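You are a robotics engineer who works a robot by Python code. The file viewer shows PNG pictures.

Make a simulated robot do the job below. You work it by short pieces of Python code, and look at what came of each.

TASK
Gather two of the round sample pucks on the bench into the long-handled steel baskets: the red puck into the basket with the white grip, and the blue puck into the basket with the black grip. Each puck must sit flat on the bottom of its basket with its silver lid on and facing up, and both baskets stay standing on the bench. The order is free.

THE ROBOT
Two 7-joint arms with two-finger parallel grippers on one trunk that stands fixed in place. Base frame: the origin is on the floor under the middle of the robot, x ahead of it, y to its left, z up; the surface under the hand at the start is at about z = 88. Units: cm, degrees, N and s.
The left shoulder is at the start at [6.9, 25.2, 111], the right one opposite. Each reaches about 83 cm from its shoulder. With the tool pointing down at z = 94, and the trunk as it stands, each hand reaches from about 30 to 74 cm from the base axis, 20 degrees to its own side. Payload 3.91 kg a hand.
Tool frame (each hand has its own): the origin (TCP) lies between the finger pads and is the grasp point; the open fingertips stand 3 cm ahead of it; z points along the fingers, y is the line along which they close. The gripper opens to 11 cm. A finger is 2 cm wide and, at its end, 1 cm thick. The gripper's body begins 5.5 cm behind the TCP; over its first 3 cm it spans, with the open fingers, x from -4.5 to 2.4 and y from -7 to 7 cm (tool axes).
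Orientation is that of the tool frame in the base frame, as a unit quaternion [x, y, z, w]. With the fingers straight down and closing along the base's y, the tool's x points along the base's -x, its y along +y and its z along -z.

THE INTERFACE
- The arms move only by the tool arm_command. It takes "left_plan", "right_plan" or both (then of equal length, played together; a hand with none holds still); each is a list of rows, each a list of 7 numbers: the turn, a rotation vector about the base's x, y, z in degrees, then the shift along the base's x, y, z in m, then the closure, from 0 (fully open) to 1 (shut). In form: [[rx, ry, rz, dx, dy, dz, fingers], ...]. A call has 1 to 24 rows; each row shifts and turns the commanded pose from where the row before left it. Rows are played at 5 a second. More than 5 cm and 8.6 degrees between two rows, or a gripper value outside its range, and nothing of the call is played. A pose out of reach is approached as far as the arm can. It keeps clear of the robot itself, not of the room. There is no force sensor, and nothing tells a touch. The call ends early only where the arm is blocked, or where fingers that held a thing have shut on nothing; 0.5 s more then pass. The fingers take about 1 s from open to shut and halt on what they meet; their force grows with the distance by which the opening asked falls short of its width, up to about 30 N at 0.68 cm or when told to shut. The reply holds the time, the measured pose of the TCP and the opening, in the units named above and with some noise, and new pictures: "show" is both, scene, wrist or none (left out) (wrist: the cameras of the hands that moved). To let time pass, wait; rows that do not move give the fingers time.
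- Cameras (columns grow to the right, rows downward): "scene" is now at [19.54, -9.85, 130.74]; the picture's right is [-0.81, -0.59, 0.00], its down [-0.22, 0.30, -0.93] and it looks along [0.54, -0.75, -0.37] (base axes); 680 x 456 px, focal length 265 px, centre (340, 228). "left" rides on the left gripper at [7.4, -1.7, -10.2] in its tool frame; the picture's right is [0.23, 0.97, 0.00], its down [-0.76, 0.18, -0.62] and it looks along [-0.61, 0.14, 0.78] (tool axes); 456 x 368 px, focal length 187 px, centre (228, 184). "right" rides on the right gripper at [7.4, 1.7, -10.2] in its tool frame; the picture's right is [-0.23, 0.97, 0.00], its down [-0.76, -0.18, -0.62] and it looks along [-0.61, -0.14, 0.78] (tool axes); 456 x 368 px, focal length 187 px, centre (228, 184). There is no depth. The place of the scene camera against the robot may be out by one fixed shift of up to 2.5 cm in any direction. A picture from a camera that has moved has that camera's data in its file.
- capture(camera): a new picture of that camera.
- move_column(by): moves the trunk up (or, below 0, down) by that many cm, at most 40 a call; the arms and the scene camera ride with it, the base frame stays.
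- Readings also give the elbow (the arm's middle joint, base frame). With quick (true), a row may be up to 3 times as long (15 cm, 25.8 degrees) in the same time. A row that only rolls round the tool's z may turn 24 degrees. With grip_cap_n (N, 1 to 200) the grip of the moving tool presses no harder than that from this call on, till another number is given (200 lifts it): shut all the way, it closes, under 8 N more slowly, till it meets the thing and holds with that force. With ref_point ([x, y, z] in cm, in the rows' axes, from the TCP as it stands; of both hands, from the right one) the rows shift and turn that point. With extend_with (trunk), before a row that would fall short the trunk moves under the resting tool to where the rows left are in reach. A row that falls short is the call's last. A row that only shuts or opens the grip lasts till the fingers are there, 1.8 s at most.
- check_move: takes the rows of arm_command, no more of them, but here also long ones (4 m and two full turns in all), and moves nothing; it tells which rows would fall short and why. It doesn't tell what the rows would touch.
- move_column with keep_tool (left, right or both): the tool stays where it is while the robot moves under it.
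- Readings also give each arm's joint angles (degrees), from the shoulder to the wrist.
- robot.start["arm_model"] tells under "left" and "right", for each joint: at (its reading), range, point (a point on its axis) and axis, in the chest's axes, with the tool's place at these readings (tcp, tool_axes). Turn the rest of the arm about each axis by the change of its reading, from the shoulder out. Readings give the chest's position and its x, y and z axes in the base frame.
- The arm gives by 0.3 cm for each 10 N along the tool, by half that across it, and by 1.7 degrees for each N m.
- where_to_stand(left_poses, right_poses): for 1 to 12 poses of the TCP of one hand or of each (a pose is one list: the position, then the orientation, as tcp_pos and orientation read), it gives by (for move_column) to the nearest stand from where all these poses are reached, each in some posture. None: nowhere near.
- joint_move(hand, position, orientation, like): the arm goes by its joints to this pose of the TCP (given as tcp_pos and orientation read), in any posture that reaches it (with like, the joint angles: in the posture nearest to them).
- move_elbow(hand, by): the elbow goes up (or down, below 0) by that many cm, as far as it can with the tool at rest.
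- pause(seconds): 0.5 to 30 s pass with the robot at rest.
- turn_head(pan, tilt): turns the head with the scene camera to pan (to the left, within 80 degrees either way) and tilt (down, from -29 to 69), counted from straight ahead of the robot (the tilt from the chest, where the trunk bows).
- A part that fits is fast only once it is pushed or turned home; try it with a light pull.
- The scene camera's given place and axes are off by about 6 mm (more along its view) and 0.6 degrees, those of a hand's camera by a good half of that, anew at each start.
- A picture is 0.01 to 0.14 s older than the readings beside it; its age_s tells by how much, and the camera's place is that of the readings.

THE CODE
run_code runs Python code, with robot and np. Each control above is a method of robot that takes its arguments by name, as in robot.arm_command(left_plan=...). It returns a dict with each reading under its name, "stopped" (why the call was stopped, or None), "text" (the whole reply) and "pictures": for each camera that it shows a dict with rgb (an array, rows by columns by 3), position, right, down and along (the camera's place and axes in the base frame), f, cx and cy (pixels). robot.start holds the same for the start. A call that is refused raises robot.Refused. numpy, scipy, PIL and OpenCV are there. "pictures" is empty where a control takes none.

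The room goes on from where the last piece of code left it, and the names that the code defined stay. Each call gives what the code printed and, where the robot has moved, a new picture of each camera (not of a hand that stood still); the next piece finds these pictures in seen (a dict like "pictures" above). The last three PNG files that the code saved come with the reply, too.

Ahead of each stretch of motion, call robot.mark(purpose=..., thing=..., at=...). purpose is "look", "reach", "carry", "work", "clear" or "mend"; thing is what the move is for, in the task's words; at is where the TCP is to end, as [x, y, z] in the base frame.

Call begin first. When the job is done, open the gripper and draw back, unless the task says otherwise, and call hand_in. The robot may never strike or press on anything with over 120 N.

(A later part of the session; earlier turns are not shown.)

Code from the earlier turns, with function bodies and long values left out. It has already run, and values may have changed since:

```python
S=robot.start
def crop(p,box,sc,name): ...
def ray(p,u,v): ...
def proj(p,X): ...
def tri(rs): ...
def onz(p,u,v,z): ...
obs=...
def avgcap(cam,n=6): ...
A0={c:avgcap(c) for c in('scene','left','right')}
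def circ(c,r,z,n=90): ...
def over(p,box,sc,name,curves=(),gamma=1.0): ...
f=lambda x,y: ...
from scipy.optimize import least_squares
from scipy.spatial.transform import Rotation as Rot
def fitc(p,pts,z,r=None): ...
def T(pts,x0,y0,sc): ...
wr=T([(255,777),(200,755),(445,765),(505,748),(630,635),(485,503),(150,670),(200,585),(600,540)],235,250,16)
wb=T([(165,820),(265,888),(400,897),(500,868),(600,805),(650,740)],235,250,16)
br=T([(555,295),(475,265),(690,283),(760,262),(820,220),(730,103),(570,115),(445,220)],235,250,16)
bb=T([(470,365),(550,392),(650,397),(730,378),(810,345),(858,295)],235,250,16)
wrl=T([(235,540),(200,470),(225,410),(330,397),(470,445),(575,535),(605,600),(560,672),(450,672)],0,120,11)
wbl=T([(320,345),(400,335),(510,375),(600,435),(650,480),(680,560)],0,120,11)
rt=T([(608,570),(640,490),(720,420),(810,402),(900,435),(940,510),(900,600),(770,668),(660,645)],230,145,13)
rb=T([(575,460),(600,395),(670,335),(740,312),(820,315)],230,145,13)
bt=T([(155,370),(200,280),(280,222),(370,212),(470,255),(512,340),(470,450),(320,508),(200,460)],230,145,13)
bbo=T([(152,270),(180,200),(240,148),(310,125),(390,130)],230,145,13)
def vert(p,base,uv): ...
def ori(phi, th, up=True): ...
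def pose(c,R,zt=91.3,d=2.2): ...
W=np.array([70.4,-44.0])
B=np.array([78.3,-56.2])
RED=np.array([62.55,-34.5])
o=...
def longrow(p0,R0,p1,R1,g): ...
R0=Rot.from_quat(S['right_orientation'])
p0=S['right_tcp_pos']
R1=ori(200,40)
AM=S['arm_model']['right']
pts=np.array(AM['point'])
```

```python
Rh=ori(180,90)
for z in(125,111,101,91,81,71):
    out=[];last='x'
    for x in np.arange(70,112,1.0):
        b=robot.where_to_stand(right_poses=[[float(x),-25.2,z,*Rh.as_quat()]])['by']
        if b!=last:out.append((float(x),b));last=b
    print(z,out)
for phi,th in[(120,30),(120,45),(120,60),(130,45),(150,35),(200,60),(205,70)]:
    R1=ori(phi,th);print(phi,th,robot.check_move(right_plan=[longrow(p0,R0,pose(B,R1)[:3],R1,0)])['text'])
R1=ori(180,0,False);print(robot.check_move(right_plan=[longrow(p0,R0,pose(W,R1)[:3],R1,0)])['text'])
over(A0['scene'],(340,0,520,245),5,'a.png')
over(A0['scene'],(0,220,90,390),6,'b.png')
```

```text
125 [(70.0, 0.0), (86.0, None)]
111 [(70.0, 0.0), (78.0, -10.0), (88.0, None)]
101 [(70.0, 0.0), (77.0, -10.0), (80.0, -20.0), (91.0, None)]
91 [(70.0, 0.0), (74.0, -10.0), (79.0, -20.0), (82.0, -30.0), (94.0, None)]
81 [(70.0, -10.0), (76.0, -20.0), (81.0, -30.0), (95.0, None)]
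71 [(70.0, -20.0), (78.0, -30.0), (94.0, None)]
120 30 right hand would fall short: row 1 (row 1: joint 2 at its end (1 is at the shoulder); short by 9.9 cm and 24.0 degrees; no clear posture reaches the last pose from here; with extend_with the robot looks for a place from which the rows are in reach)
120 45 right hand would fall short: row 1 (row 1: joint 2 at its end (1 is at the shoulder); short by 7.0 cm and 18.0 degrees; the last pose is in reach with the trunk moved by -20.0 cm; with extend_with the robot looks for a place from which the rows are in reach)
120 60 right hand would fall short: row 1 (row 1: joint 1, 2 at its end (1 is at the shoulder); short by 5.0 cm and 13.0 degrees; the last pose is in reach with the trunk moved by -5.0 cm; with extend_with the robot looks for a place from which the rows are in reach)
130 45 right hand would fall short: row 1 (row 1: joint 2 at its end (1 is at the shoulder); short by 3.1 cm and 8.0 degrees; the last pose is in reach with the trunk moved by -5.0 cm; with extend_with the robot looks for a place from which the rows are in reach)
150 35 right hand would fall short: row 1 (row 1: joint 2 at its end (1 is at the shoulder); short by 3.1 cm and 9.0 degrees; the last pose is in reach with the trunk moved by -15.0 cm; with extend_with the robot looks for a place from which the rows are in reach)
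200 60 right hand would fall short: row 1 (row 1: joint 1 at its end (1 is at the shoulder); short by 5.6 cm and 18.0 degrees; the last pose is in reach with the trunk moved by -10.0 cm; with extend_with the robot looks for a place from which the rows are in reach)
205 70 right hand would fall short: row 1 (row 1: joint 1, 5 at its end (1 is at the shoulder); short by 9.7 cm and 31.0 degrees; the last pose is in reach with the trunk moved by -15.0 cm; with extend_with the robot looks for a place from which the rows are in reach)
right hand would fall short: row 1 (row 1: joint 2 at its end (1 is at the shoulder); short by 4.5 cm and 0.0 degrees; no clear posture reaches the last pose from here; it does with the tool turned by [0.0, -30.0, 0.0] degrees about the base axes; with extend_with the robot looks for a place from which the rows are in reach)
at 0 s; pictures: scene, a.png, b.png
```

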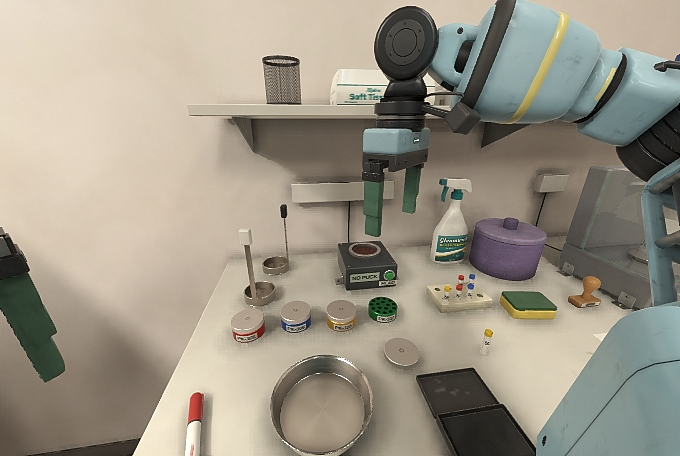

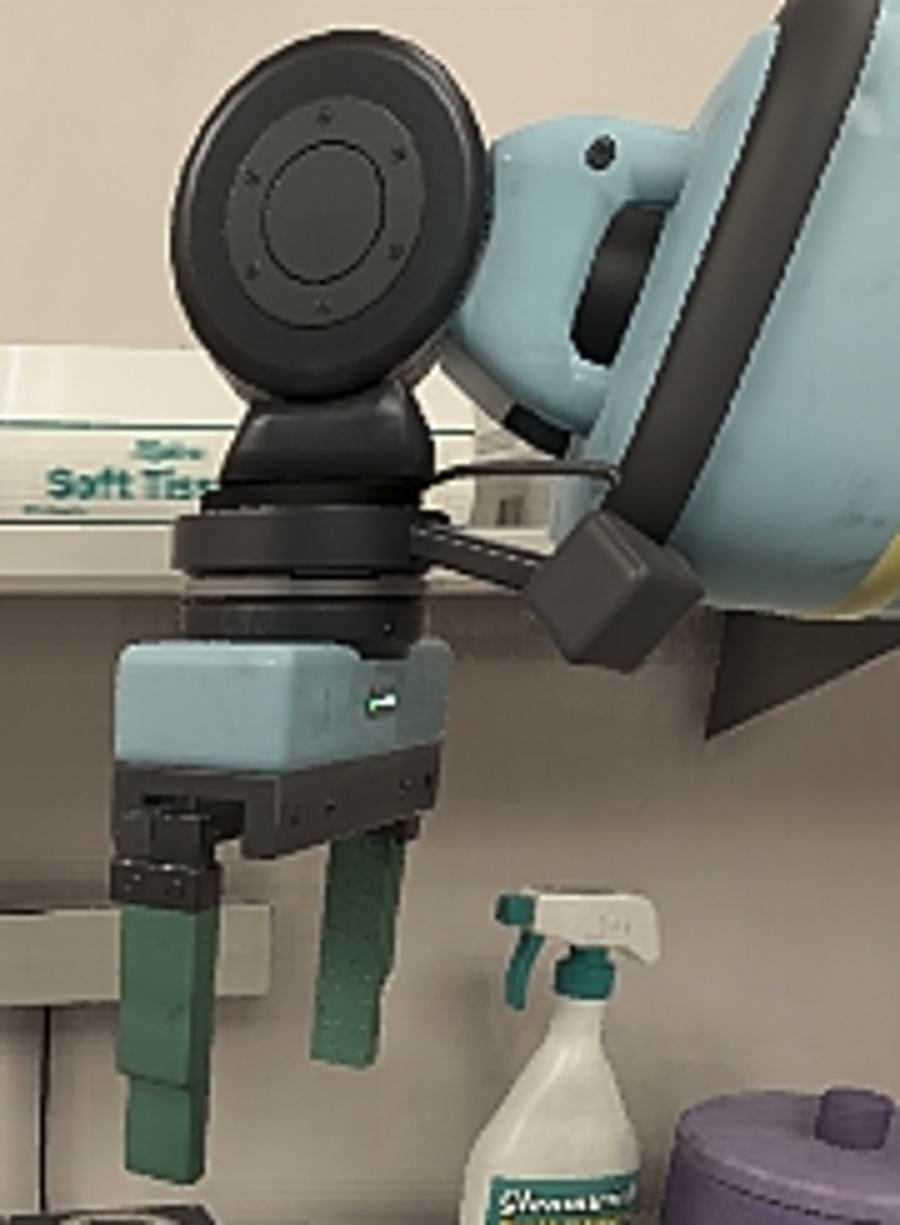

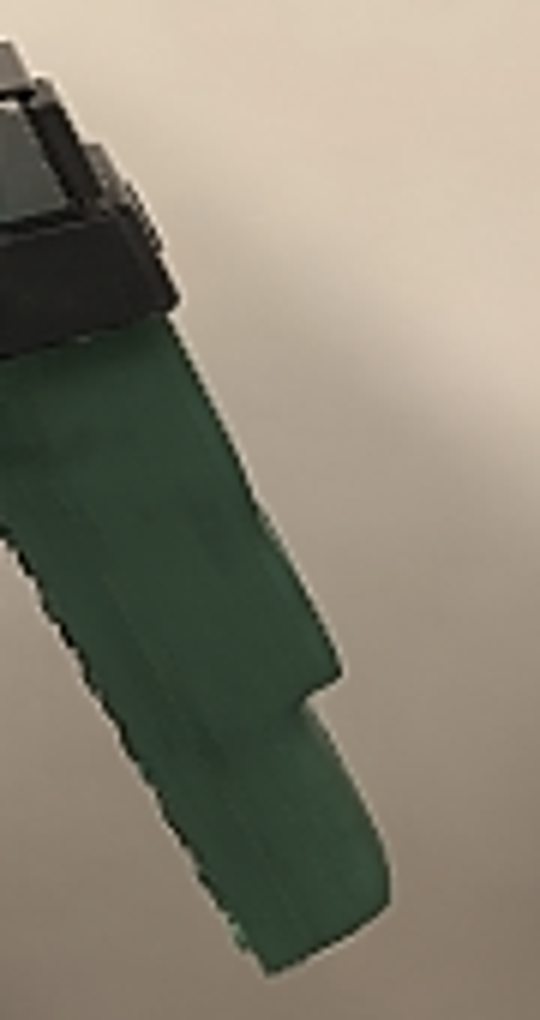

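```python
AX=np.array(AM['axis']);AX/=np.linalg.norm(AX,axis=1)[:,None];PT=np.array(AM['point']);Q0=np.array(AM['at']);RG=np.array(AM['range'])
def chest(o):return np.array(o['chest position']),np.array(o['chest axes']).T
CH=chest(S)
TA=np.array(AM['tool_axes']).T
def fk(q,ch=None):
    cp,cR=ch or CH
    R=np.eye(3);t=np.zeros(3);P=[];Ax=[]
    for i in range(7):
        P.append(R@PT[i]+t);Ax.append(R@AX[i])
        Ri=Rot.from_rotvec(AX[i]*np.radians(q[i]-Q0[i])).as_matrix()
        t=t+R@(PT[i]-Ri@PT[i]);R=R@Ri
    return cR@(R@np.array(AM['tcp'])+t)+cp,cR@R@TA,np.array(P)@cR.T+cp,np.array(Ax)@cR.T
def ik(p,R,q0,ch=None,w=0.002,ez=None):
    Rm=R.as_matrix();q0=np.clip(np.array(q0,float),RG[:,0]+1.1,RG[:,1]-1.1)
    def res(q):
        a,b,P,_=fk(q,ch)
        r=[*(a-p),*(Rot.from_matrix(b@Rm.T).as_rotvec()*20),*((q-q0)*w)]
        if ez is not None:r.append((P[3,2]-ez)*0.02)
        return r
    o=least_squares(res,q0,bounds=(RG[:,0]+1,RG[:,1]-1));return o.x,np.linalg.norm(o.fun[:6])
print(fk(Q0)[:3])
def ring(c,ax,r,n=40):
    u=np.cross(ax,[.3,.5,.81]);u/=np.linalg.norm(u);v=np.cross(ax,u);t=np.linspace(0,2*np.pi,n)[:,None];return c+r*(np.cos(t)*u+np.sin(t)*v)
def boxe(lo,hi,n=14):
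    out=[]
    for k in range(3):
        i,j=[m for m in range(3) if m!=k]
        for a in(lo[i],hi[i]):
            for b in(lo[j],hi[j]):
                X=np.zeros((n,3));X[:,k]=np.linspace(lo[k],hi[k],n);X[:,i]=a;X[:,j]=b;out.append(X)
    return np.vstack(out)
p,R,P,Ax=fk(Q0)
cv=[boxe([-1,5.5,-5.5],[1,6.5,3])@R.T+p,boxe([-1,-6.5,-5.5],[1,-5.5,3])@R.T+p,boxe([-4.5,-7,-8.5],[2.4,7,-5.5])@R.T+p,ring(p-13*R[:,2],R[:,2],3.5),ring(P[5]+4*Ax[5],Ax[5],3.7),ring(P[5]-4*Ax[5],Ax[5],3.7),ring(P[5]-10*Ax[4],Ax[4],6),ring(P[5]-16*Ax[4],Ax[4],6)]
over(A0['scene'],(340,0,620,245),4,'a.png',cv)
print('bench corner',onz(A0['right'],442,90,88.2),onz(A0['left'],222,111,88.2),'front',onz(A0['right'],368,0,88.2),onz(A0['left'],160,0,88.2))
print('bowl',fitc(A0['scene'],[(270,408),(322,355),(373,400),(340,452),(290,368)],93.5),fitc(A0['right'],[(268,85),(325,24),(359,58),(305,124),(285,45)],93.5))
for ph,th,pp in[(200,55,[57,-42,114]),(213,55,[68.6,-40.9,108])]:
    q,e=ik(np.array(pp),ori(ph,th),[60,80,17,90,-54,50,0],ez=120);print(q.round(),e,fk(q)[2][3].round())
    for t in np.linspace(0,1,8):
        a,b,P,_=fk(Q0+(q-Q0)*t);print('  ',a.round(),b[:,2].round(2),P[3].round())
```

```text
(array([ 36.265607, -44.93    , 118.62933 ]), array([[-0.99992576, -0.0014081 ,  0.0028652 ],
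       [-0.0014    ,  1.        , -0.0015    ],
       [-0.0028652 , -0.00150565, -0.99992576]]), array([[  6.8484  , -18.21    , 110.889   ],
       [  6.8484  , -25.21    , 110.889   ],
       [  6.320271, -33.8     , 115.952074],
       [  7.863659, -53.37    , 128.843763],
       [ 17.275507, -52.29    , 132.83602 ],
       [ 36.211363, -44.9     , 137.624151],
       [ 36.232561, -44.91    , 132.121996]]))
bench corner [46.86710102 -3.67744582 88.2       ] [48.01142249 -3.15393404 88.2       ] front [ 29.73931944 -20.98655257  88.2       ] [ 34.05756237 -15.75052771  88.2       ]
bowl (array([ 37.2 , -29.88,   7.39]), np.float64(0.05)) (array([ 38.1 , -30.84,   7.33]), np.float64(0.02))
[108.  77. -53. 104. -92.  62.   7.] 0.0012773087273804673 [ 17. -57. 111.]
   [ 36. -45. 119.] [ 0. -0. -1.] [  8. -53. 129.]
   [ 44. -55. 121.] [ 0.53 -0.28 -0.8 ] [  6. -55. 125.]
   [ 49. -62. 127.] [ 0.83 -0.45 -0.32] [  5. -57. 121.]
   [ 51. -61. 133.] [ 0.93 -0.33  0.18] [  5. -58. 118.]
   [ 52. -54. 135.] [0.91 0.05 0.42] [  7. -58. 114.]
   [ 53. -45. 131.] [0.85 0.45 0.27] [ 10. -58. 112.]
   [ 55. -40. 122.] [ 0.8   0.58 -0.16] [ 13. -58. 111.]
   [ 57. -42. 114.] [ 0.77  0.28 -0.57] [ 17. -57. 111.]
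[120.  61. -77.  73. -72.  52. -26.] 0.0012461729512466078 [ 26. -53. 112.]
   [ 36. -45. 119.] [ 0. -0. -1.] [  8. -53. 129.]
   [ 44. -57. 119.] [ 0.49 -0.21 -0.84] [  6. -56. 124.]
   [ 49. -68. 121.] [ 0.75 -0.45 -0.48] [  6. -58. 119.]
   [ 53. -72. 123.] [ 0.87 -0.5  -0.07] [  8. -58. 114.]
   [ 58. -67. 124.] [ 0.94 -0.27  0.23] [ 11. -58. 111.]
   [ 64. -57. 122.] [0.95 0.16 0.26] [ 16. -57. 109.]
   [ 67. -45. 116.] [ 0.86  0.5  -0.07] [ 21. -55. 109.]
   [ 69. -41. 108.] [ 0.69  0.45 -0.57] [ 26. -53. 112.]
at 0 s; pictures: a.png
```

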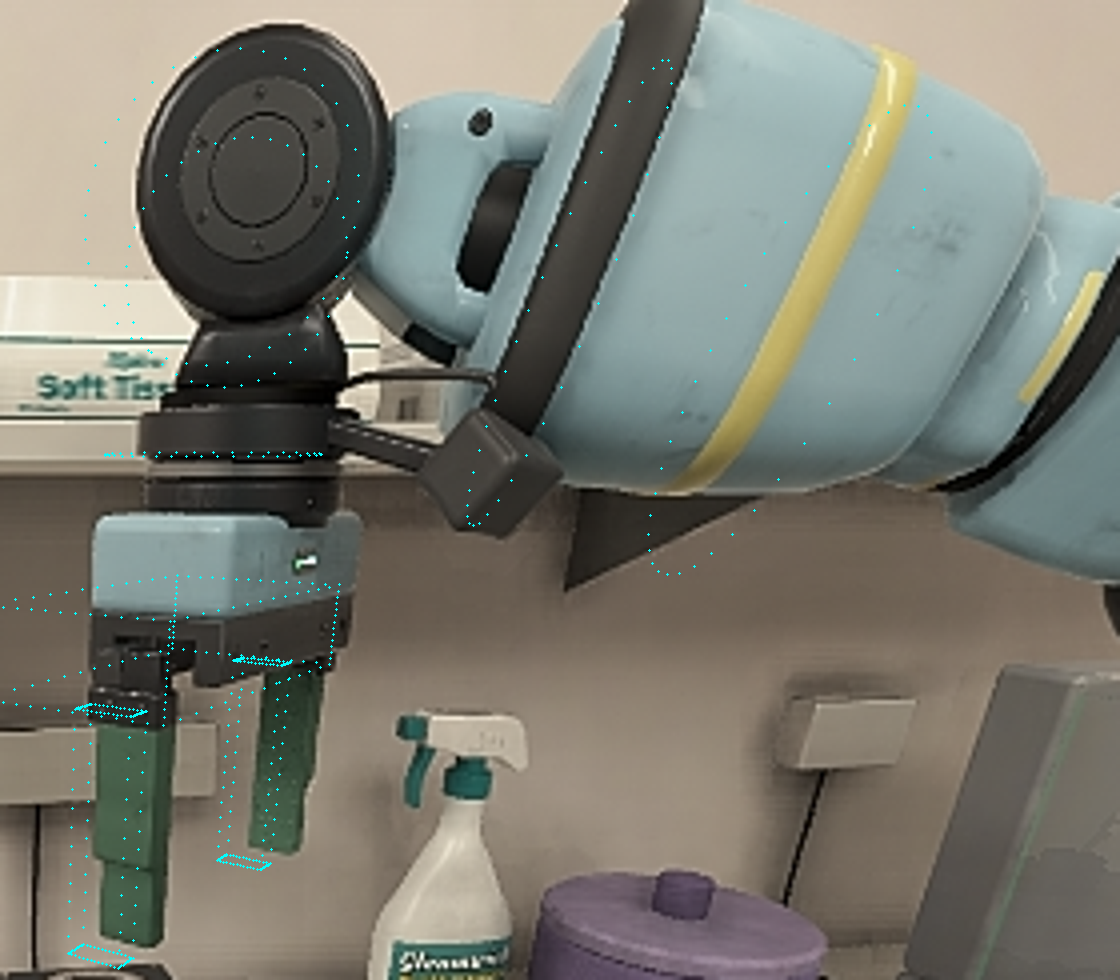

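```python
from scipy.interpolate import PchipInterpolator
def O(phi,th):return ori(phi,th,False)
cmd={'w':np.array([*S['right_tcp_pos'],180.,0.]),'R':Rot.from_quat(S['right_orientation']),'g':0.0}
last=S
def G(gap):return float(np.clip(1-gap/11.,0,1))
def plan(wps,v=3.0,wv=6.0,g=None,ease=True,nmin=2):
    Wp=np.array([cmd['w']]+[list(w) for w in wps],float)
    seg=[max(np.linalg.norm(b[:3]-a[:3])/v,np.degrees((O(*b[3:])*O(*a[3:]).inv()).magnitude())/wv,1e-3) for a,b in zip(Wp,Wp[1:])]
    s=np.r_[0,np.cumsum(seg)];F=PchipInterpolator(s,Wp)
    n=max(nmin,int(np.ceil(s[-1]*1.1)));u=np.arange(1,n+1)/n
    if ease:u=0.55*u+0.45*(3*u**2-2*u**3)
    ws=F(u*s[-1]);rows=[];p=cmd['w'][:3];R=cmd['R']
    for i,w in enumerate(ws):
        gi=cmd['g'] if g is None else cmd['g']+(g-cmd['g'])*min(1,(i+1)/max(1,n*0.5))
        R1=O(*w[3:]);rows.append([float(x) for x in longrow(p,R,w[:3],R1,gi)]);p=w[:3];R=R1
    return rows,ws
def rep(o):
    R=Rot.from_quat(o['right_orientation'])
    print('stop',o['stopped'],'tcp',o['right_tcp_pos'],'err',(np.array(o['right_tcp_pos'])-cmd['w'][:3]).round(2),'rot err',np.degrees((R*cmd['R'].inv()).as_rotvec()).round(2),'gap',o['right_finger_gap'],'q',o['right_joint angles'],'elbow',o['right_elbow'],'chest',o['chest position'])
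def go(wps,cap=None,**k):
    global last
    rows,ws=plan(wps,**k);assert len(rows)<=24,len(rows)
    t=robot.check_move(right_plan=rows)['text'];assert t.startswith('every'),t
    kw={} if cap is None else {'grip_cap_n':cap}
    last=robot.arm_command(right_plan=rows,**kw)
    cmd['w']=ws[-1].copy();cmd['R']=O(*ws[-1][3:]);cmd['g']=rows[-1][6];rep(last);return last
def grip(g,cap=None):
    global last
    kw={} if cap is None else {'grip_cap_n':cap}
    last=robot.arm_command(right_plan=[[0,0,0,0,0,0,g]],**kw);cmd['g']=g;rep(last);return last
def snap(cam='right',n=6):
    os_=[robot.capture(camera=cam) for _ in range(n)];ps=[o['pictures'][cam] for o in os_]
    p=dict(ps[-1]);p['rgb']=np.mean([q['rgb'].astype(float) for q in ps[1:]],0).round().astype(np.uint8)
    for k in('position','right','down','along'):p[k]=np.mean([q[k] for q in ps[1:]],0)
    src=[o for o in os_[1:] if 'right_tcp_pos' in o] or [last]
    p['tcp']=np.mean([o['right_tcp_pos'] for o in src],0);p['R']=Rot.from_quat([o['right_orientation'] for o in src]).mean();p['gap']=np.mean([o['right_finger_gap'] for o in src]);p['cmd']=cmd['w'].copy();p['n']=len(src)
    return p
V0=snap();print(V0['tcp'],V0['R'].as_quat(),V0['n'],V0['position'])
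cmd['w'][:3]=V0['tcp'];cmd['R']=V0['R']
robot.mark(purpose='reach',thing='basket with the white grip',at=[54,-44,113])
go([[54,-44,113,190,28]])
V1=snap();S1=snap('scene');print(V1['tcp'],V1['position'])
over(V1,(0,0,456,260),3,'a.png')
```

```text
[ 36.39 -44.98 118.78] [ 0.001      -0.999997    0.001      -0.00199999] 1 [ 28.88 -43.18 128.85]
stop None tcp [53.89, -44.07, 112.82] err [-0.11 -0.07 -0.18] rot err [-0.07  0.23  0.16] gap 11.01 q [9.9, 120.6, 27.5, 96.1, 114.6, -64.4, 9.9] elbow [15.68, -53.01, 127.14] chest [5.08, 0.0, 111.87]
[ 53.89 -44.07 112.82] [ 42.47 -44.42 118.33]
at 2 s; pictures: scene, right, a.png
```

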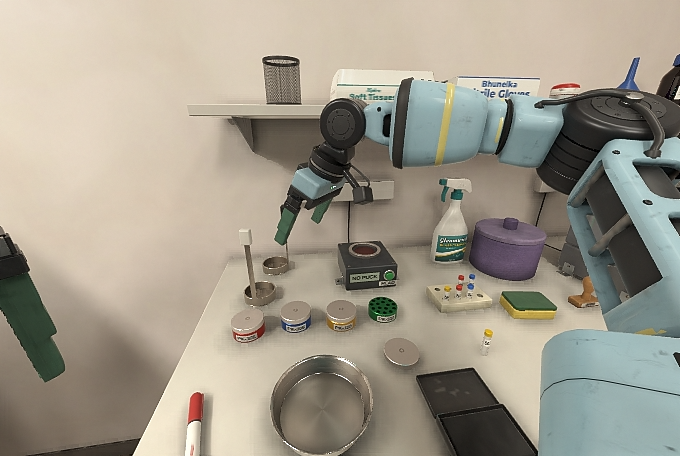

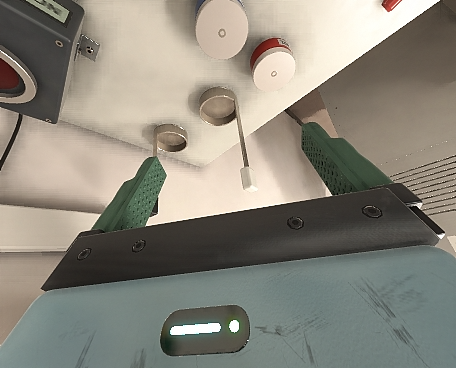

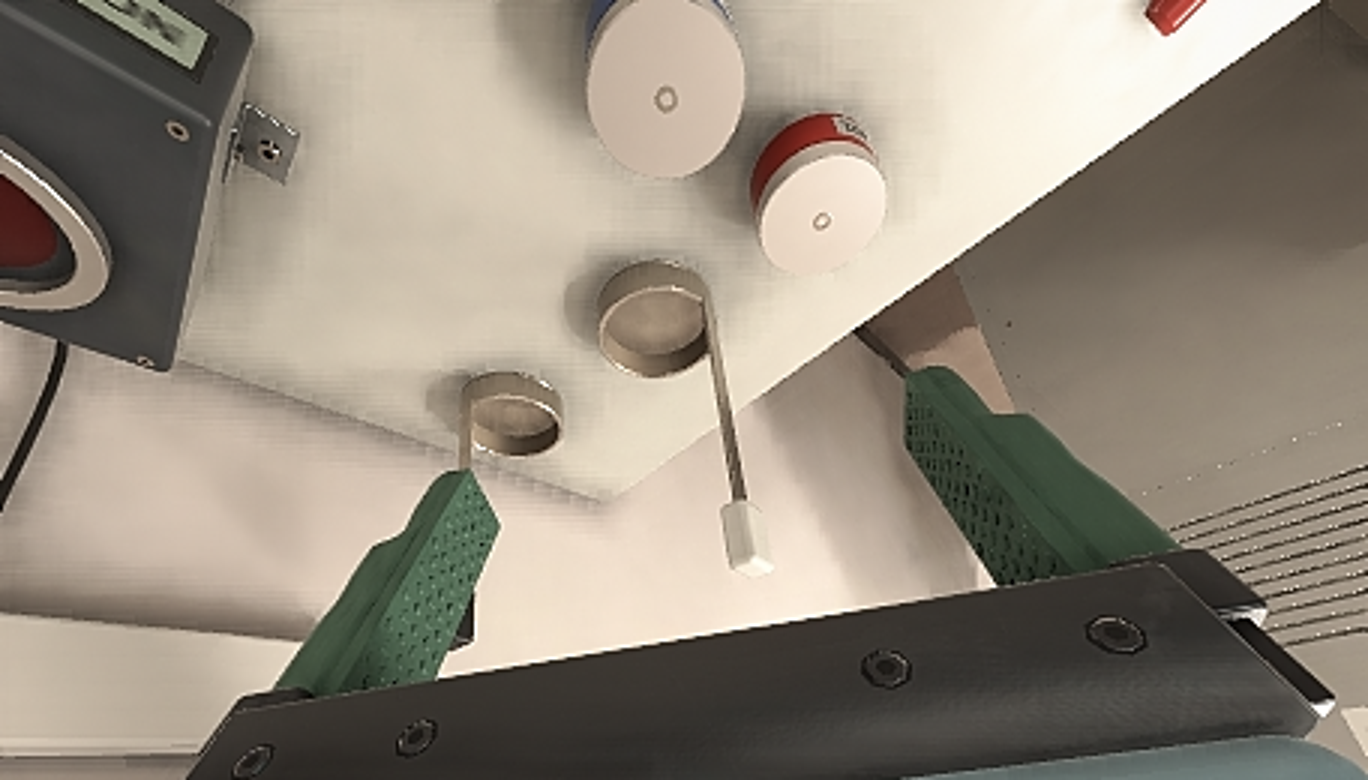

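```python
over(V1,(190,78,270,198),10,'a.png')
over(V1,(145,115,195,165),20,'b.png')
over(V1,(190,0,305,100),10,'c.png')
print(robot.capture(camera='right').keys())
```

```text
dict_keys(['stopped', 'text', 'taken', 'pictures'])
at 2 s; pictures: a.png, b.png, c.png
```

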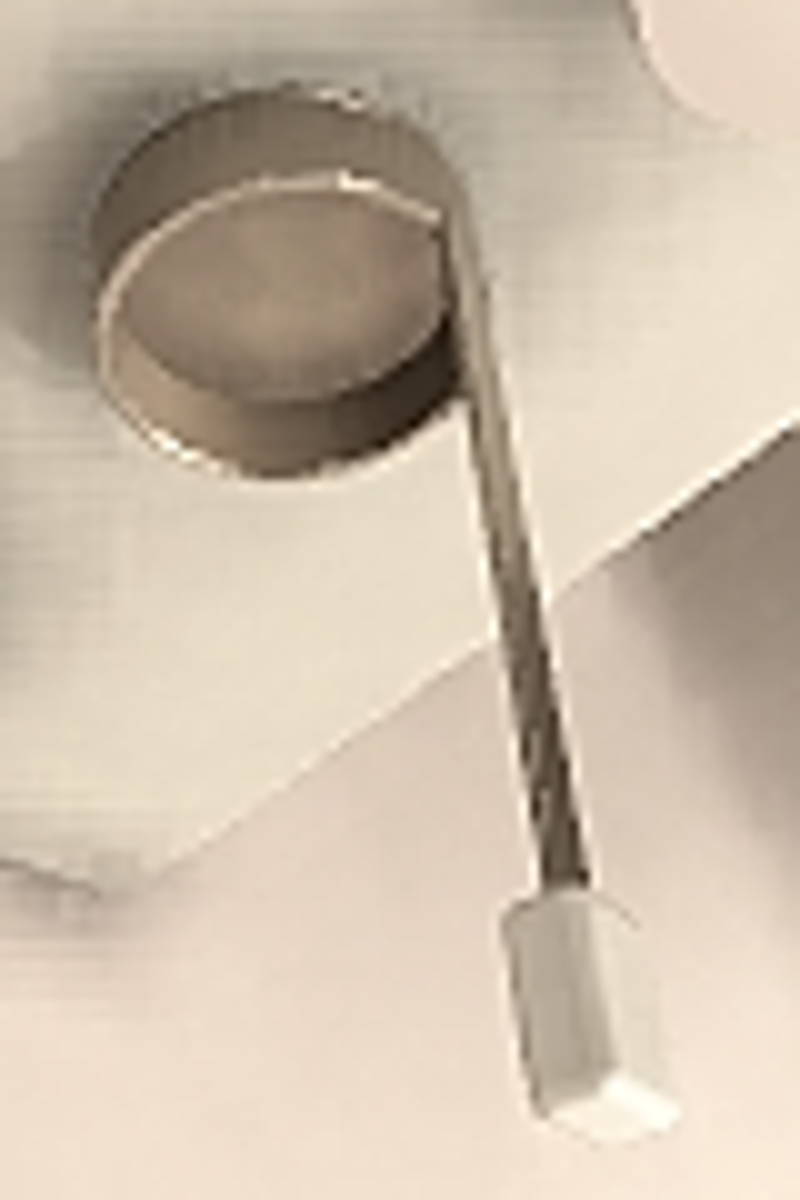

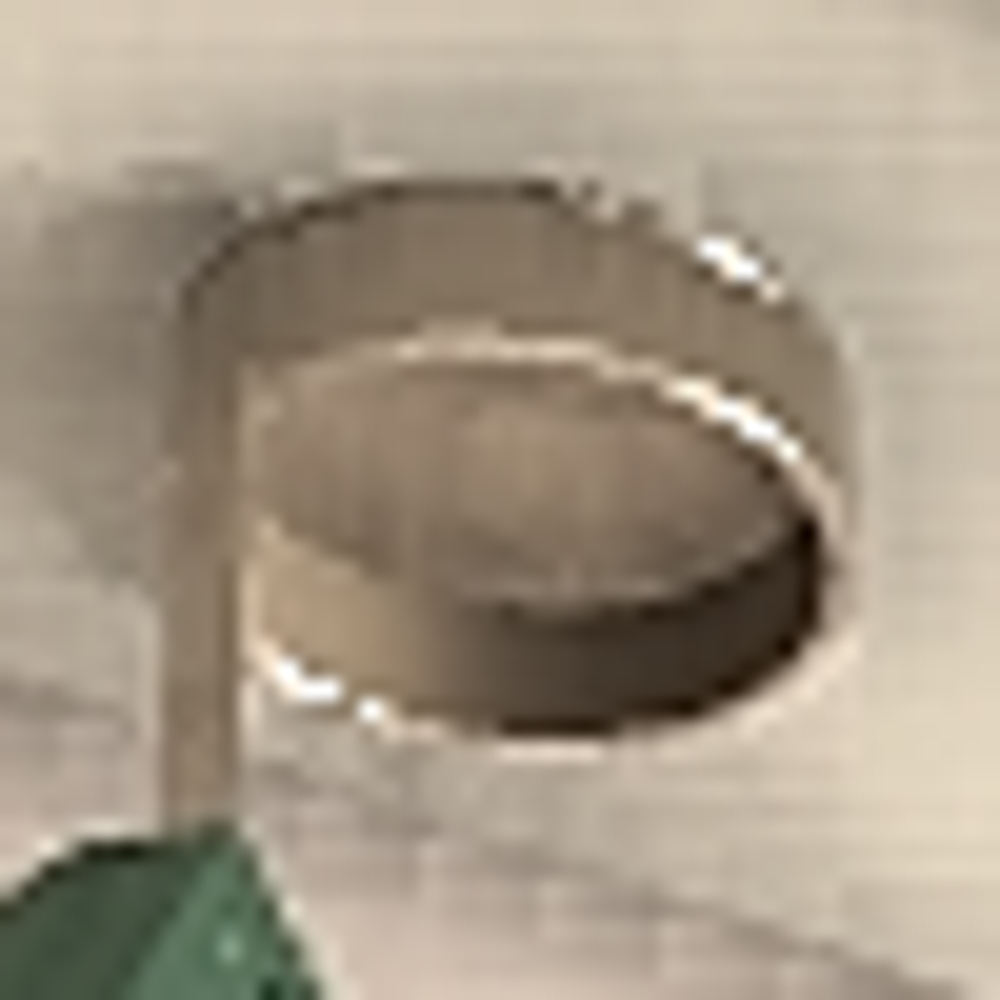

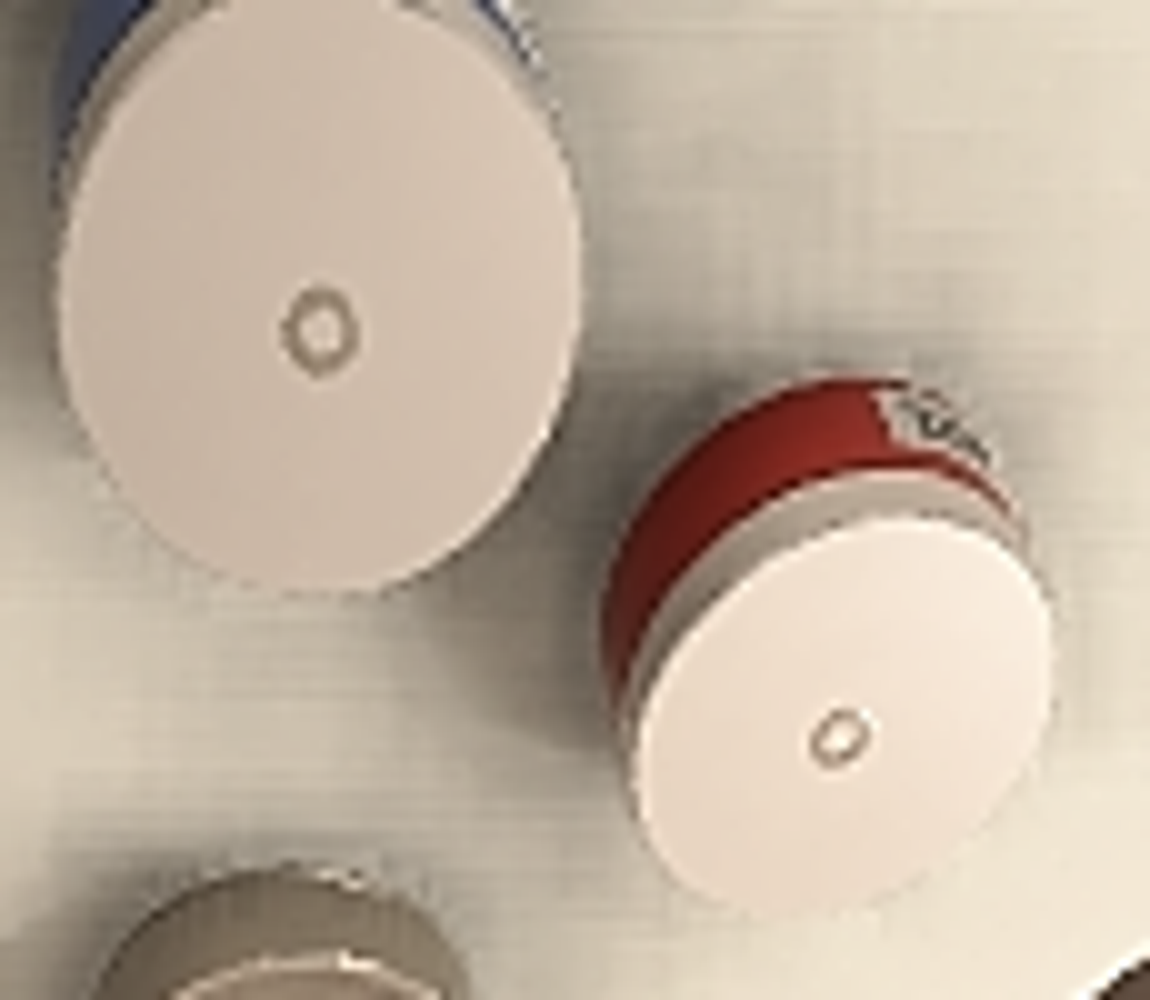

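```python
VIEWS={'s0':(A0['scene'],'s'),'l0':(A0['left'],'l'),'r0':(A0['right'],'r'),'r1':(V1,'r')}
PAR={'zt':88.2,'Rp':3.35,'Rl':3.35,'H':3.3,'Hb':2.2,'Rm':3.78,'wall':0.25,'Hr':2.1,'Hf':0.3,'hw':0.7,
 'red.x':62.5,'red.y':-34.5,'blue.x':56.3,'blue.y':-42.5,'W.x':70.6,'W.y':-44.1,'B.x':78.3,'B.y':-56.2,'W.a':123.,'B.a':215.}
SIG={'wall':0.08}
for c,(sp,sr) in{'s':(1.2,0.6),'l':(0.3,0.4),'r':(0.25,0.35)}.items():
    for i in range(6):PAR[f'{c}{i}_']=0.;SIG[f'{c}{i}_']=sp if i<3 else sr
PRI=dict(PAR)
def addpar(k,v,s=None):
    PAR[k]=v;PRI[k]=v
    if s:SIG[k]=s
def addview(n,p,c):
    VIEWS[n]=(p,c)
    for i in range(6):addpar(f'{n}.{i}_',0.,0.03 if i<3 else 0.08)
addview('r0',A0['right'],'r');addview('r1',V1,'r')
def cam(n,P=None):
    P=P or PAR;p,c=VIEWS[n];M=np.stack([p['right'],p['down'],p['along']],1)
    e=np.array([P[f'{c}{i}_']+P.get(f'{n}.{i}_',0) for i in range(6)])
    M2=M@Rot.from_rotvec(np.radians(e[3:])).as_matrix()
    q=dict(p);q['position']=np.array(p['position'])+M@e[:3];q['right'],q['down'],q['along']=M2.T;return q
def cdef(kind,P):
    return {'top':(P['Rl']-0.03,P['H']),'seam':(P['Rl'],P['Hb']),'bot':(P['Rp'],0.02),'rim':(P['Rm'],P['Hr']),'rimin':(P['Rm']-P['wall']/2,P['Hr']),'rimout':(P['Rm']+P['wall']/2,P['Hr']),'base':(P['Rm']+P['wall']/2,0.02),'floor':(P['Rm']-P['wall']/2,P['Hf']),'ctr':(0,P['H'])}[kind]
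def hcorners(ob,P):
    a=np.radians(P[ob+'.a']);u=np.array([np.cos(a),np.sin(a)]);t=np.array([-u[1],u[0]]);c=np.array([P[ob+'.x'],P[ob+'.y']])
    return np.array([c+u*(P['Rm']+i*P['wall']/2)+t*j*P['hw'] for i in(-1,1) for j in(-1,1)])
OBS=[]
def ob(v,o,k,pts,w=1.):OBS.append((v,o,k,np.array(pts,float),w))
def rays(p,uv):return p['along']+np.outer((uv[:,0]-p['cx'])/p['f'],p['right'])+np.outer((uv[:,1]-p['cy'])/p['f'],p['down'])
def resid(o_,P,cams):
    v,o,k,uv,w=o_;p=cams[v];c=np.array([P[o+'.x'],P[o+'.y']]);d=rays(p,uv)
    if k in('hL','hR'):   # silhouette edges of the handle strip, left / right as the world is seen
        C=hcorners(o,P)-p['position'][:2];az=np.arctan2(C[:,1],C[:,0]);az=az.max() if k=='hL' else az.min()
        return w*(np.arctan2(d[:,1],d[:,0])-az)*p['f']*np.linalg.norm(d[:,:2],axis=1)
    r,h=cdef(k,P);z=P['zt']+h+P.get(o+'.z',0)
    if k=='ctr':return w*(proj(p,[*c,z])-uv[0])*1.5
    X=p['position']+d*((z-p['position'][2])/d[:,2])[:,None];t=np.arctan2(X[:,1]-c[1],X[:,0]-c[0])
    tt=np.linspace(0,2*np.pi,240,endpoint=False);f_=lambda t:proj(p,np.stack([c[0]+r*np.cos(t),c[1]+r*np.sin(t),z+0*t],1))
    U=f_(tt);t=tt[np.argmin(((uv[:,None]-U[None])**2).sum(-1),1)]
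    for _ in range(2):
        a=f_(t);tg=(f_(t+1e-4)-a)/1e-4;t=t+np.clip(((uv-a)*tg).sum(1)/(tg**2).sum(1),-.03,.03)
    tg/=np.linalg.norm(tg,axis=1)[:,None];e=uv-a
    return w*(e[:,0]*tg[:,1]-e[:,1]*tg[:,0])
EXTRA=[]
def solve(show=True):
    ks=list(PAR)
    def res(x):
        P=dict(zip(ks,x));cams={n:cam(n,P) for n in VIEWS}
        return np.concatenate([resid(o,P,cams)/0.35 for o in OBS]+[[(P[k]-PRI[k])/s for k,s in SIG.items()]]+[f(P,cams) for f in EXTRA])
    o=least_squares(res,[PAR[k] for k in ks],loss='soft_l1',f_scale=2,max_nfev=25);PAR.update(zip(ks,map(float,o.x)))
    sd=dict(zip(ks,np.sqrt(np.abs(np.diag(np.linalg.pinv(o.jac.T@o.jac))))))
    print(' '.join(f'{k}={PAR[k]:.2f}({sd[k]:.2f})' for k in ks if not('.' in k and k.endswith('_'))))
    cams={n:cam(n) for n in VIEWS};print('rms',np.sqrt(np.mean(o.fun**2)).round(2),'bad',[(q[:3],float(np.abs(resid(q,PAR,cams)).max().round(1))) for q in OBS if np.abs(resid(q,PAR,cams)).max()>0.8])
for n,v in(('scene','s0'),('left','l0'),('right','r0')):
    for o in('red','blue'):ob(v,o,'ctr',[obs[o][n]])
ob('s0','W','rim',wr);ob('s0','W','base',wb);ob('s0','B','rim',br);ob('s0','B','base',bb)
ob('l0','W','rim',wrl);ob('l0','W','base',wbl)
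ob('r0','red','top',rt,.7);ob('r0','red','bot',rb);ob('r0','blue','top',bt,.7);ob('r0','blue','bot',bbo)
ob('r0','W','base',T([(188,755),(230,695),(300,656),(370,648),(450,680),(505,735)],230,145,13))
ob('s0','W','hL',T([(163,20),(225,400),(268,700)],235,250,16));ob('s0','W','hR',T([(240,20),(300,400),(338,690)],235,250,16))
ob('s0','B','hL',T([(816,10),(825,100)],235,250,16));ob('s0','B','hR',T([(845,10),(853,100)],235,250,16))
ob('l0','W','hR',T([(480,487),(310,610),(70,770)],0,120,11));ob('l0','W','hL',T([(540,530),(400,640),(100,850)],0,120,11))
t1=lambda p:T(p,190,78,10);t2=lambda p:T(p,145,115,20);t3=lambda p:T(p,190,0,10)
ob('r1','W','rim',t1([(104,340),(125,272),(180,215),(270,182),(350,183),(420,207),(165,442),(120,398),(210,468)]))
ob('r1','W','rimin',t1([(280,478),(360,462),(430,425)]))
ob('r1','W','base',t1([(92,230),(130,155),(200,105),(280,85),(350,95),(430,142)]))
ob('r1','W','floor',t1([(140,345),(200,388),(280,403),(360,385),(420,345)]))
ob('r1','W','hR',t1([(443,250),(470,430),(510,700),(540,880)]));ob('r1','W','hL',t1([(482,270),(512,430),(558,700),(590,875)]))
ob('r1','B','rim',t2([(420,345),(540,348),(690,393),(745,423),(820,495),(300,682),(372,712)]))
ob('r1','B','rimin',t2([(540,742),(680,722),(780,660),(825,580)]))
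ob('r1','B','base',t2([(190,290),(270,220),(400,180),(530,180),(650,210),(730,258),(825,350)]))
ob('r1','B','floor',t2([(330,560),(520,612),(650,600),(760,550)]))
ob('r1','B','hR',t2([(165,520),(162,700),(160,810)]));ob('r1','B','hL',t2([(243,420),(242,600),(238,790)]))
ob('r1','red','ctr',t3([(840,738)]));ob('r1','blue','ctr',t3([(321,332)]))
ob('r1','red','top',t3([(638,760),(665,665),(740,578),(830,527),(910,518),(990,545),(1048,630),(1030,765),(940,865),(800,918),(690,880)]))
ob('r1','red','seam',t3([(632,675),(680,583),(760,508),(870,469),(950,478),(1005,515)]))
ob('r1','red','bot',t3([(603,610),(635,520),(700,440),(780,392),(860,376)]))
ob('r1','blue','top',t3([(60,290),(95,160),(170,55),(470,50),(545,145),(582,280),(545,440),(450,553),(320,595),(170,550),(85,430)]))
solve()
g1=cam('r1');print('grip top',tri([ray(g1,190+615/10,78+1108/10),ray(cam('s0'),*f(160,282))]))
for q in[(615,1070),(682,1112),(615,1146),(545,1112)]:print(onz(g1,190+q[0]/10,78+q[1]/10,108.4).round(2))
```

```text
zt=87.96(0.43) Rp=3.35(0.05) Rl=3.31(0.03) H=3.30(0.08) Hb=2.20(0.09) Rm=3.79(0.04) wall=0.24(0.04) Hr=2.19(0.04) Hf=0.19(0.06) hw=0.57(0.03) red.x=62.67(0.29) red.y=-34.78(0.23) blue.x=56.44(0.26) blue.y=-42.70(0.25) W.x=70.50(0.36) W.y=-43.92(0.27) B.x=78.36(0.44) B.y=-56.08(0.35) W.a=123.15(0.64) B.a=217.80(1.54) s0_=-0.62(0.32) s1_=0.35(0.38) s2_=0.30(0.40) s3_=0.12(0.22) s4_=-0.10(0.24) s5_=-0.13(0.24) l0_=0.17(0.28) l1_=-0.12(0.24) l2_=0.01(0.22) l3_=0.40(0.22) l4_=-0.11(0.24) l5_=0.10(0.25) r0_=-0.06(0.25) r1_=0.23(0.22) r2_=0.14(0.17) r3_=0.27(0.23) r4_=-0.19(0.17) r5_=0.08(0.15)
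rms 0.68 bad [(('r0', 'W', 'base'), 1.1)]
grip top (array([ 68.17, -40.65, 108.22]), [0.09, 0.09])
[ 66.13 -40.86 108.4 ]
[ 67.94 -39.72 108.4 ]
[ 69.01 -40.61 108.4 ]
[ 67.36 -41.76 108.4 ]
at 2 s; pictures: none, as the robot has not moved
```

```python
def az(a):return np.array([np.cos(np.radians(a)),np.sin(np.radians(a))])
def wp(c,phi,th,zc,ac=0.3):
    # waypoint with the fingertips' lowest corner at height zc, ac before the centre c
    M=O(phi,th).as_matrix();k=np.array([*(np.array(c)+ac*az(phi)),zc]);return np.array([*(k-M@[1,0,3]),phi,th])
def chd(by):return CH[0]+np.array([-0.2*by,0,by]),CH[1]
def sbox(X,lo,hi):
    lo=np.array(lo);hi=np.array(hi);d=np.abs(X-(lo+hi)/2)-(hi-lo)/2;return np.linalg.norm(np.maximum(d,0),axis=1)+np.minimum(d.max(1),0)
def scyl(X,a,b,r):
    L=np.linalg.norm(b-a);u=(b-a)/L;t=(X-a)@u;d=np.stack([np.linalg.norm(X-a-np.outer(t,u),axis=1)-r,np.abs(t-L/2)-L/2],1);return np.linalg.norm(np.maximum(d,0),axis=1)+np.minimum(d.max(1),0)
def basketpts(c,a):
    u=az(a);t=az(a+90);M=np.array([[*u,0],[*t,0],[0,0,1]])
    return np.vstack([boxe([3.67,-.6,90.2],[3.91,.6,104.6],40),boxe([3.05,-1.1,104.5],[4.55,1.1,108.3],6)])@M+[*c,0],circ(c,3.91,90.2,60)
def clear(w,gap,q,ch,obst):
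    M=O(*w[3:]).as_matrix();p=w[:3];_,_,P,Ax=fk(q,ch);out={}
    for n,X in obst.items():
        Y=(X-p)@M;Z=Y.copy();Z[:,1]=np.abs(Z[:,1]);h=gap/2
        D={'fing':np.minimum(sbox(Z,[-1,h,0],[1,h+1,3]),sbox(Z,[-1.1,h,-5.5],[1.1,h+1.8,0.5])),'body':sbox(Y,[-4.5,-7,-10.5],[2.4,7,-5.5]),'flange':scyl(Y,np.array([0,0,-16.]),np.array([0,0,-10.]),3.6),'cam':np.linalg.norm(Y-[8.3,1.9,-11.3],axis=1)-2.3,
           'wrist':scyl(X,P[5]-4.5*Ax[5],P[5]+4.5*Ax[5],3.9),'fore':np.minimum(scyl(X,P[5]-7*Ax[4],P[5]-19*Ax[4],6.6),scyl(X,P[5],P[5]-31*Ax[4],4.6))}
        k=min(D,key=lambda k:D[k].min());out[n]=(k,round(float(D[k].min()),1))
    return out
W0=np.array([PAR['W.x'],PAR['W.y']]);B0=np.array([PAR['B.x'],PAR['B.y']]);aW0=PAR['W.a'];aB0=PAR['B.a']
W1=W0+[-0.2,3.7];aW1=aW0-25
qn=np.array(last['right_joint angles'])
for dB in(180,195,210):
  B1=B0+4*az(dB);aB1=aB0+26
  ob_={'Wh':basketpts(W1,aW1)[0],'Bh':basketpts(B1,aB1)[0],'redin':circ(W1,3.35,91.5)}
  for by in(0,-10,-15):
    for phi,th in[(118,45),(123,45)]:
        w=wp(B1,phi,th,90.3);q,e=ik(w[:3],O(phi,th),[-40,140,70,45,90,-55,0],chd(by))
        w2=wp(B1,phi,th,94);q2,e2=ik(w2[:3],O(phi,th),q,chd(by))
        t=robot.check_move(right_plan=[longrow(cmd['w'][:3],cmd['R'],w[:3],O(phi,th),0)])['text'][:90] if by==0 else ''
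        print(dB,by,phi,th,q.round(),round(e,2),round(e2,2),clear(w,6.7,q,chd(by),ob_),t)
for by in(0,-10):
    for phi,th in[(225,45),(232,45),(238,45)]:
        w=wp(W1,phi,th,90.3);q,e=ik(w[:3],O(phi,th),[-40,140,70,45,90,-55,0],chd(by));print('W',by,phi,th,q.round(),round(e,2),clear(w,6.7,q,chd(by),ob_))
```

```text
180 0 118 45 [-65. 146.  89.  37.  47. -69.  75.] 0.35 0.23 {'Wh': ('wrist', 0.1), 'Bh': ('fing', 0.5), 'redin': ('cam', 1.7)} every row is in reach
180 0 123 45 [-55. 146.  60.  40.  69. -59.  77.] 0.0 0.0 {'Wh': ('wrist', 1.0), 'Bh': ('fing', 0.3), 'redin': ('cam', 1.5)} every row is in reach
180 -10 118 45 [-44. 144.  59.  46.  70. -71.  77.] 0.0 0.0 {'Wh': ('wrist', -0.0), 'Bh': ('fing', 0.5), 'redin': ('cam', 1.7)} 
180 -10 123 45 [-43. 140.  60.  51.  69. -69.  74.] 0.0 0.0 {'Wh': ('wrist', 0.8), 'Bh': ('fing', 0.3), 'redin': ('cam', 1.5)} 
180 -15 118 45 [-38. 143.  59.  48.  71. -75.  74.] 0.0 0.0 {'Wh': ('wrist', -0.2), 'Bh': ('fing', 0.5), 'redin': ('cam', 1.7)} 
180 -15 123 45 [-38. 140.  61.  52.  70. -73.  71.] 0.0 0.0 {'Wh': ('wrist', 0.8), 'Bh': ('fing', 0.3), 'redin': ('cam', 1.5)} 
195 0 118 45 [-65. 146.  90.  35.  47. -67.  73.] 0.5 0.38 {'Wh': ('wrist', 0.9), 'Bh': ('fing', 0.5), 'redin': ('cam', 1.5)} right hand would fall short: row 1 (row 1: joint 2 at its end (1 is at the shoulder); shor
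195 0 123 45 [-57. 146.  63.  37.  68. -59.  74.] 0.0 0.0 {'Wh': ('wrist', 1.7), 'Bh': ('fing', 0.3), 'redin': ('cam', 1.5)} every row is in reach
195 -10 118 45 [-44. 144.  59.  44.  71. -70.  75.] 0.0 0.0 {'Wh': ('wrist', 0.6), 'Bh': ('fing', 0.5), 'redin': ('cam', 1.5)} 
195 -10 123 45 [-43. 141.  60.  49.  70. -67.  72.] 0.0 0.0 {'Wh': ('wrist', 1.7), 'Bh': ('fing', 0.3), 'redin': ('cam', 1.5)} 
195 -15 118 45 [-39. 143.  59.  45.  72. -74.  72.] 0.0 0.0 {'Wh': ('wrist', 0.6), 'Bh': ('fing', 0.5), 'redin': ('cam', 1.5)} 
195 -15 123 45 [-38. 140.  60.  50.  71. -71.  69.] 0.0 0.0 {'Wh': ('wrist', 1.6), 'Bh': ('fing', 0.3), 'redin': ('cam', 1.5)} 
210 0 118 45 [-65. 146.  89.  33.  48. -65.  72.] 0.87 0.75 {'Wh': ('wrist', 1.8), 'Bh': ('fing', 0.5), 'redin': ('cam', 1.5)} right hand would fall short: row 1 (row 1: joint 2 at its end (1 is at the shoulder); shor
210 0 123 45 [-64. 146.  87.  32.  52. -62.  67.] 0.07 0.0 {'Wh': ('wrist', 2.4), 'Bh': ('fing', 0.3), 'redin': ('cam', 1.6)} every row is in reach
210 -10 118 45 [-45. 145.  59.  39.  73. -68.  72.] 0.0 0.0 {'Wh': ('wrist', 1.5), 'Bh': ('fing', 0.5), 'redin': ('cam', 1.5)} 
210 -10 123 45 [-44. 142.  60.  45.  71. -66.  70.] 0.0 0.0 {'Wh': ('wrist', 2.4), 'Bh': ('fing', 0.3), 'redin': ('cam', 1.6)} 
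210 -15 118 45 [-40. 144.  59.  41.  73. -72.  69.] 0.0 0.0 {'Wh': ('wrist', 1.5), 'Bh': ('fing', 0.5), 'redin': ('cam', 1.5)} 
210 -15 123 45 [-39. 141.  60.  46.  72. -70.  67.] 0.0 0.0 {'Wh': ('wrist', 2.4), 'Bh': ('fing', 0.3), 'redin': ('cam', 1.6)} 
W 0 225 45 [-65. 126.  89.  58. 125. -53. -54.] 0.0 {'Wh': ('fing', 0.6), 'Bh': ('body', 9.8), 'redin': ('fing', 0.0)}
W 0 232 45 [-65. 130.  89.  50. 131. -61. -65.] 0.0 {'Wh': ('fing', 1.0), 'Bh': ('body', 8.8), 'redin': ('fing', 0.0)}
W 0 238 45 [-65. 134.  89.  40. 134. -68. -74.] 0.0 {'Wh': ('fing', 1.4), 'Bh': ('wrist', 7.7), 'redin': ('fing', 0.0)}
W -10 225 45 [-53. 122.  88.  65. 122. -61. -44.] 0.0 {'Wh': ('fing', 0.6), 'Bh': ('body', 9.8), 'redin': ('fing', 0.0)}
W -10 232 45 [-56. 125.  91.  58. 125. -68. -54.] 0.0 {'Wh': ('fing', 1.0), 'Bh': ('wrist', 8.5), 'redin': ('fing', 0.0)}
W -10 238 45 [-57. 129.  94.  50. 126. -75. -62.] 0.0 {'Wh': ('fing', 1.4), 'Bh': ('wrist', 7.1), 'redin': ('fing', 0.0)}
at 2 s; pictures: scene
```

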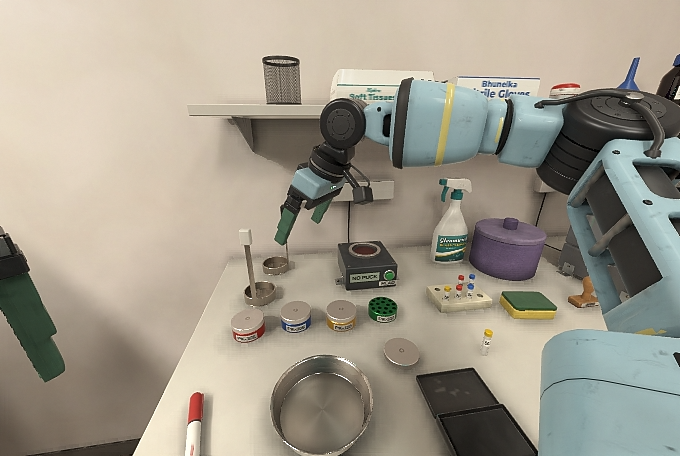

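```python
def toolcam(n,P=None):
    p=cam(n,P);M=p['R'].as_matrix();q=dict(p);q['position']=M.T@(p['position']-p['tcp'])
    for k in('right','down','along'):q[k]=M.T@p[k]
    return q
tc=toolcam('r1');print(tc['position'],toolcam('r0')['position'])
def ony(p,u,v,y):
    o,d=ray(p,u,v);return (o+d*(y-o[1])/d[1]).round(2)
print([ony(tc,a/3,b/3,-5.5) for a,b in[(470,470),(500,525),(437,678),(335,690)]])
print([ony(tc,a/3,b/3,5.5) for a,b in[(907,373),(905,445),(995,583),(1090,570)]])
over(V1,(95,140,185,235),10,'a.png');over(V1,(290,110,380,200),10,'b.png');over(A0['scene'],(360,290,430,375),12,'c.png')
W1=W0+[0.35,4.0];aW1=aW0-24
for dB in(195,205,215):
  B1=B0+4*az(dB);aB1=aB0+26
  ob_={'Wh':basketpts(W1,aW1)[0],'Bh':basketpts(B1,aB1)[0],'redin':circ(W1,3.35,91.5)}
  for by in(-8,-12):
    for phi,th in[(119,40),(123,40),(123,35)]:
        w=wp(B1,phi,th,90.3,.4);q,e=ik(w[:3],O(phi,th),[-40,140,70,45,90,-55,0],chd(by))
        w2=wp(B1,phi,th,94,.4);q2,e2=ik(w2[:3],O(phi,th),q,chd(by))
        print(dB,by,phi,th,q.round(),round(e,2),round(e2,2),clear(w,6.7,q,chd(by),ob_))
```

```text
Traceback (most recent call last):
  File "code14", line 6, in <module>
    tc=toolcam('r1');print(tc['position'],toolcam('r0')['position'])
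                                          ~~~~~~~^^^^^^
  File "code14", line 3, in toolcam
    p=cam(n,P);M=p['R'].as_matrix();q=dict(p);q['position']=M.T@(p['position']-p['tcp'])
                 ~^^^^^
KeyError: 'R'
at 2 s; pictures: none, as the robot has not moved
```

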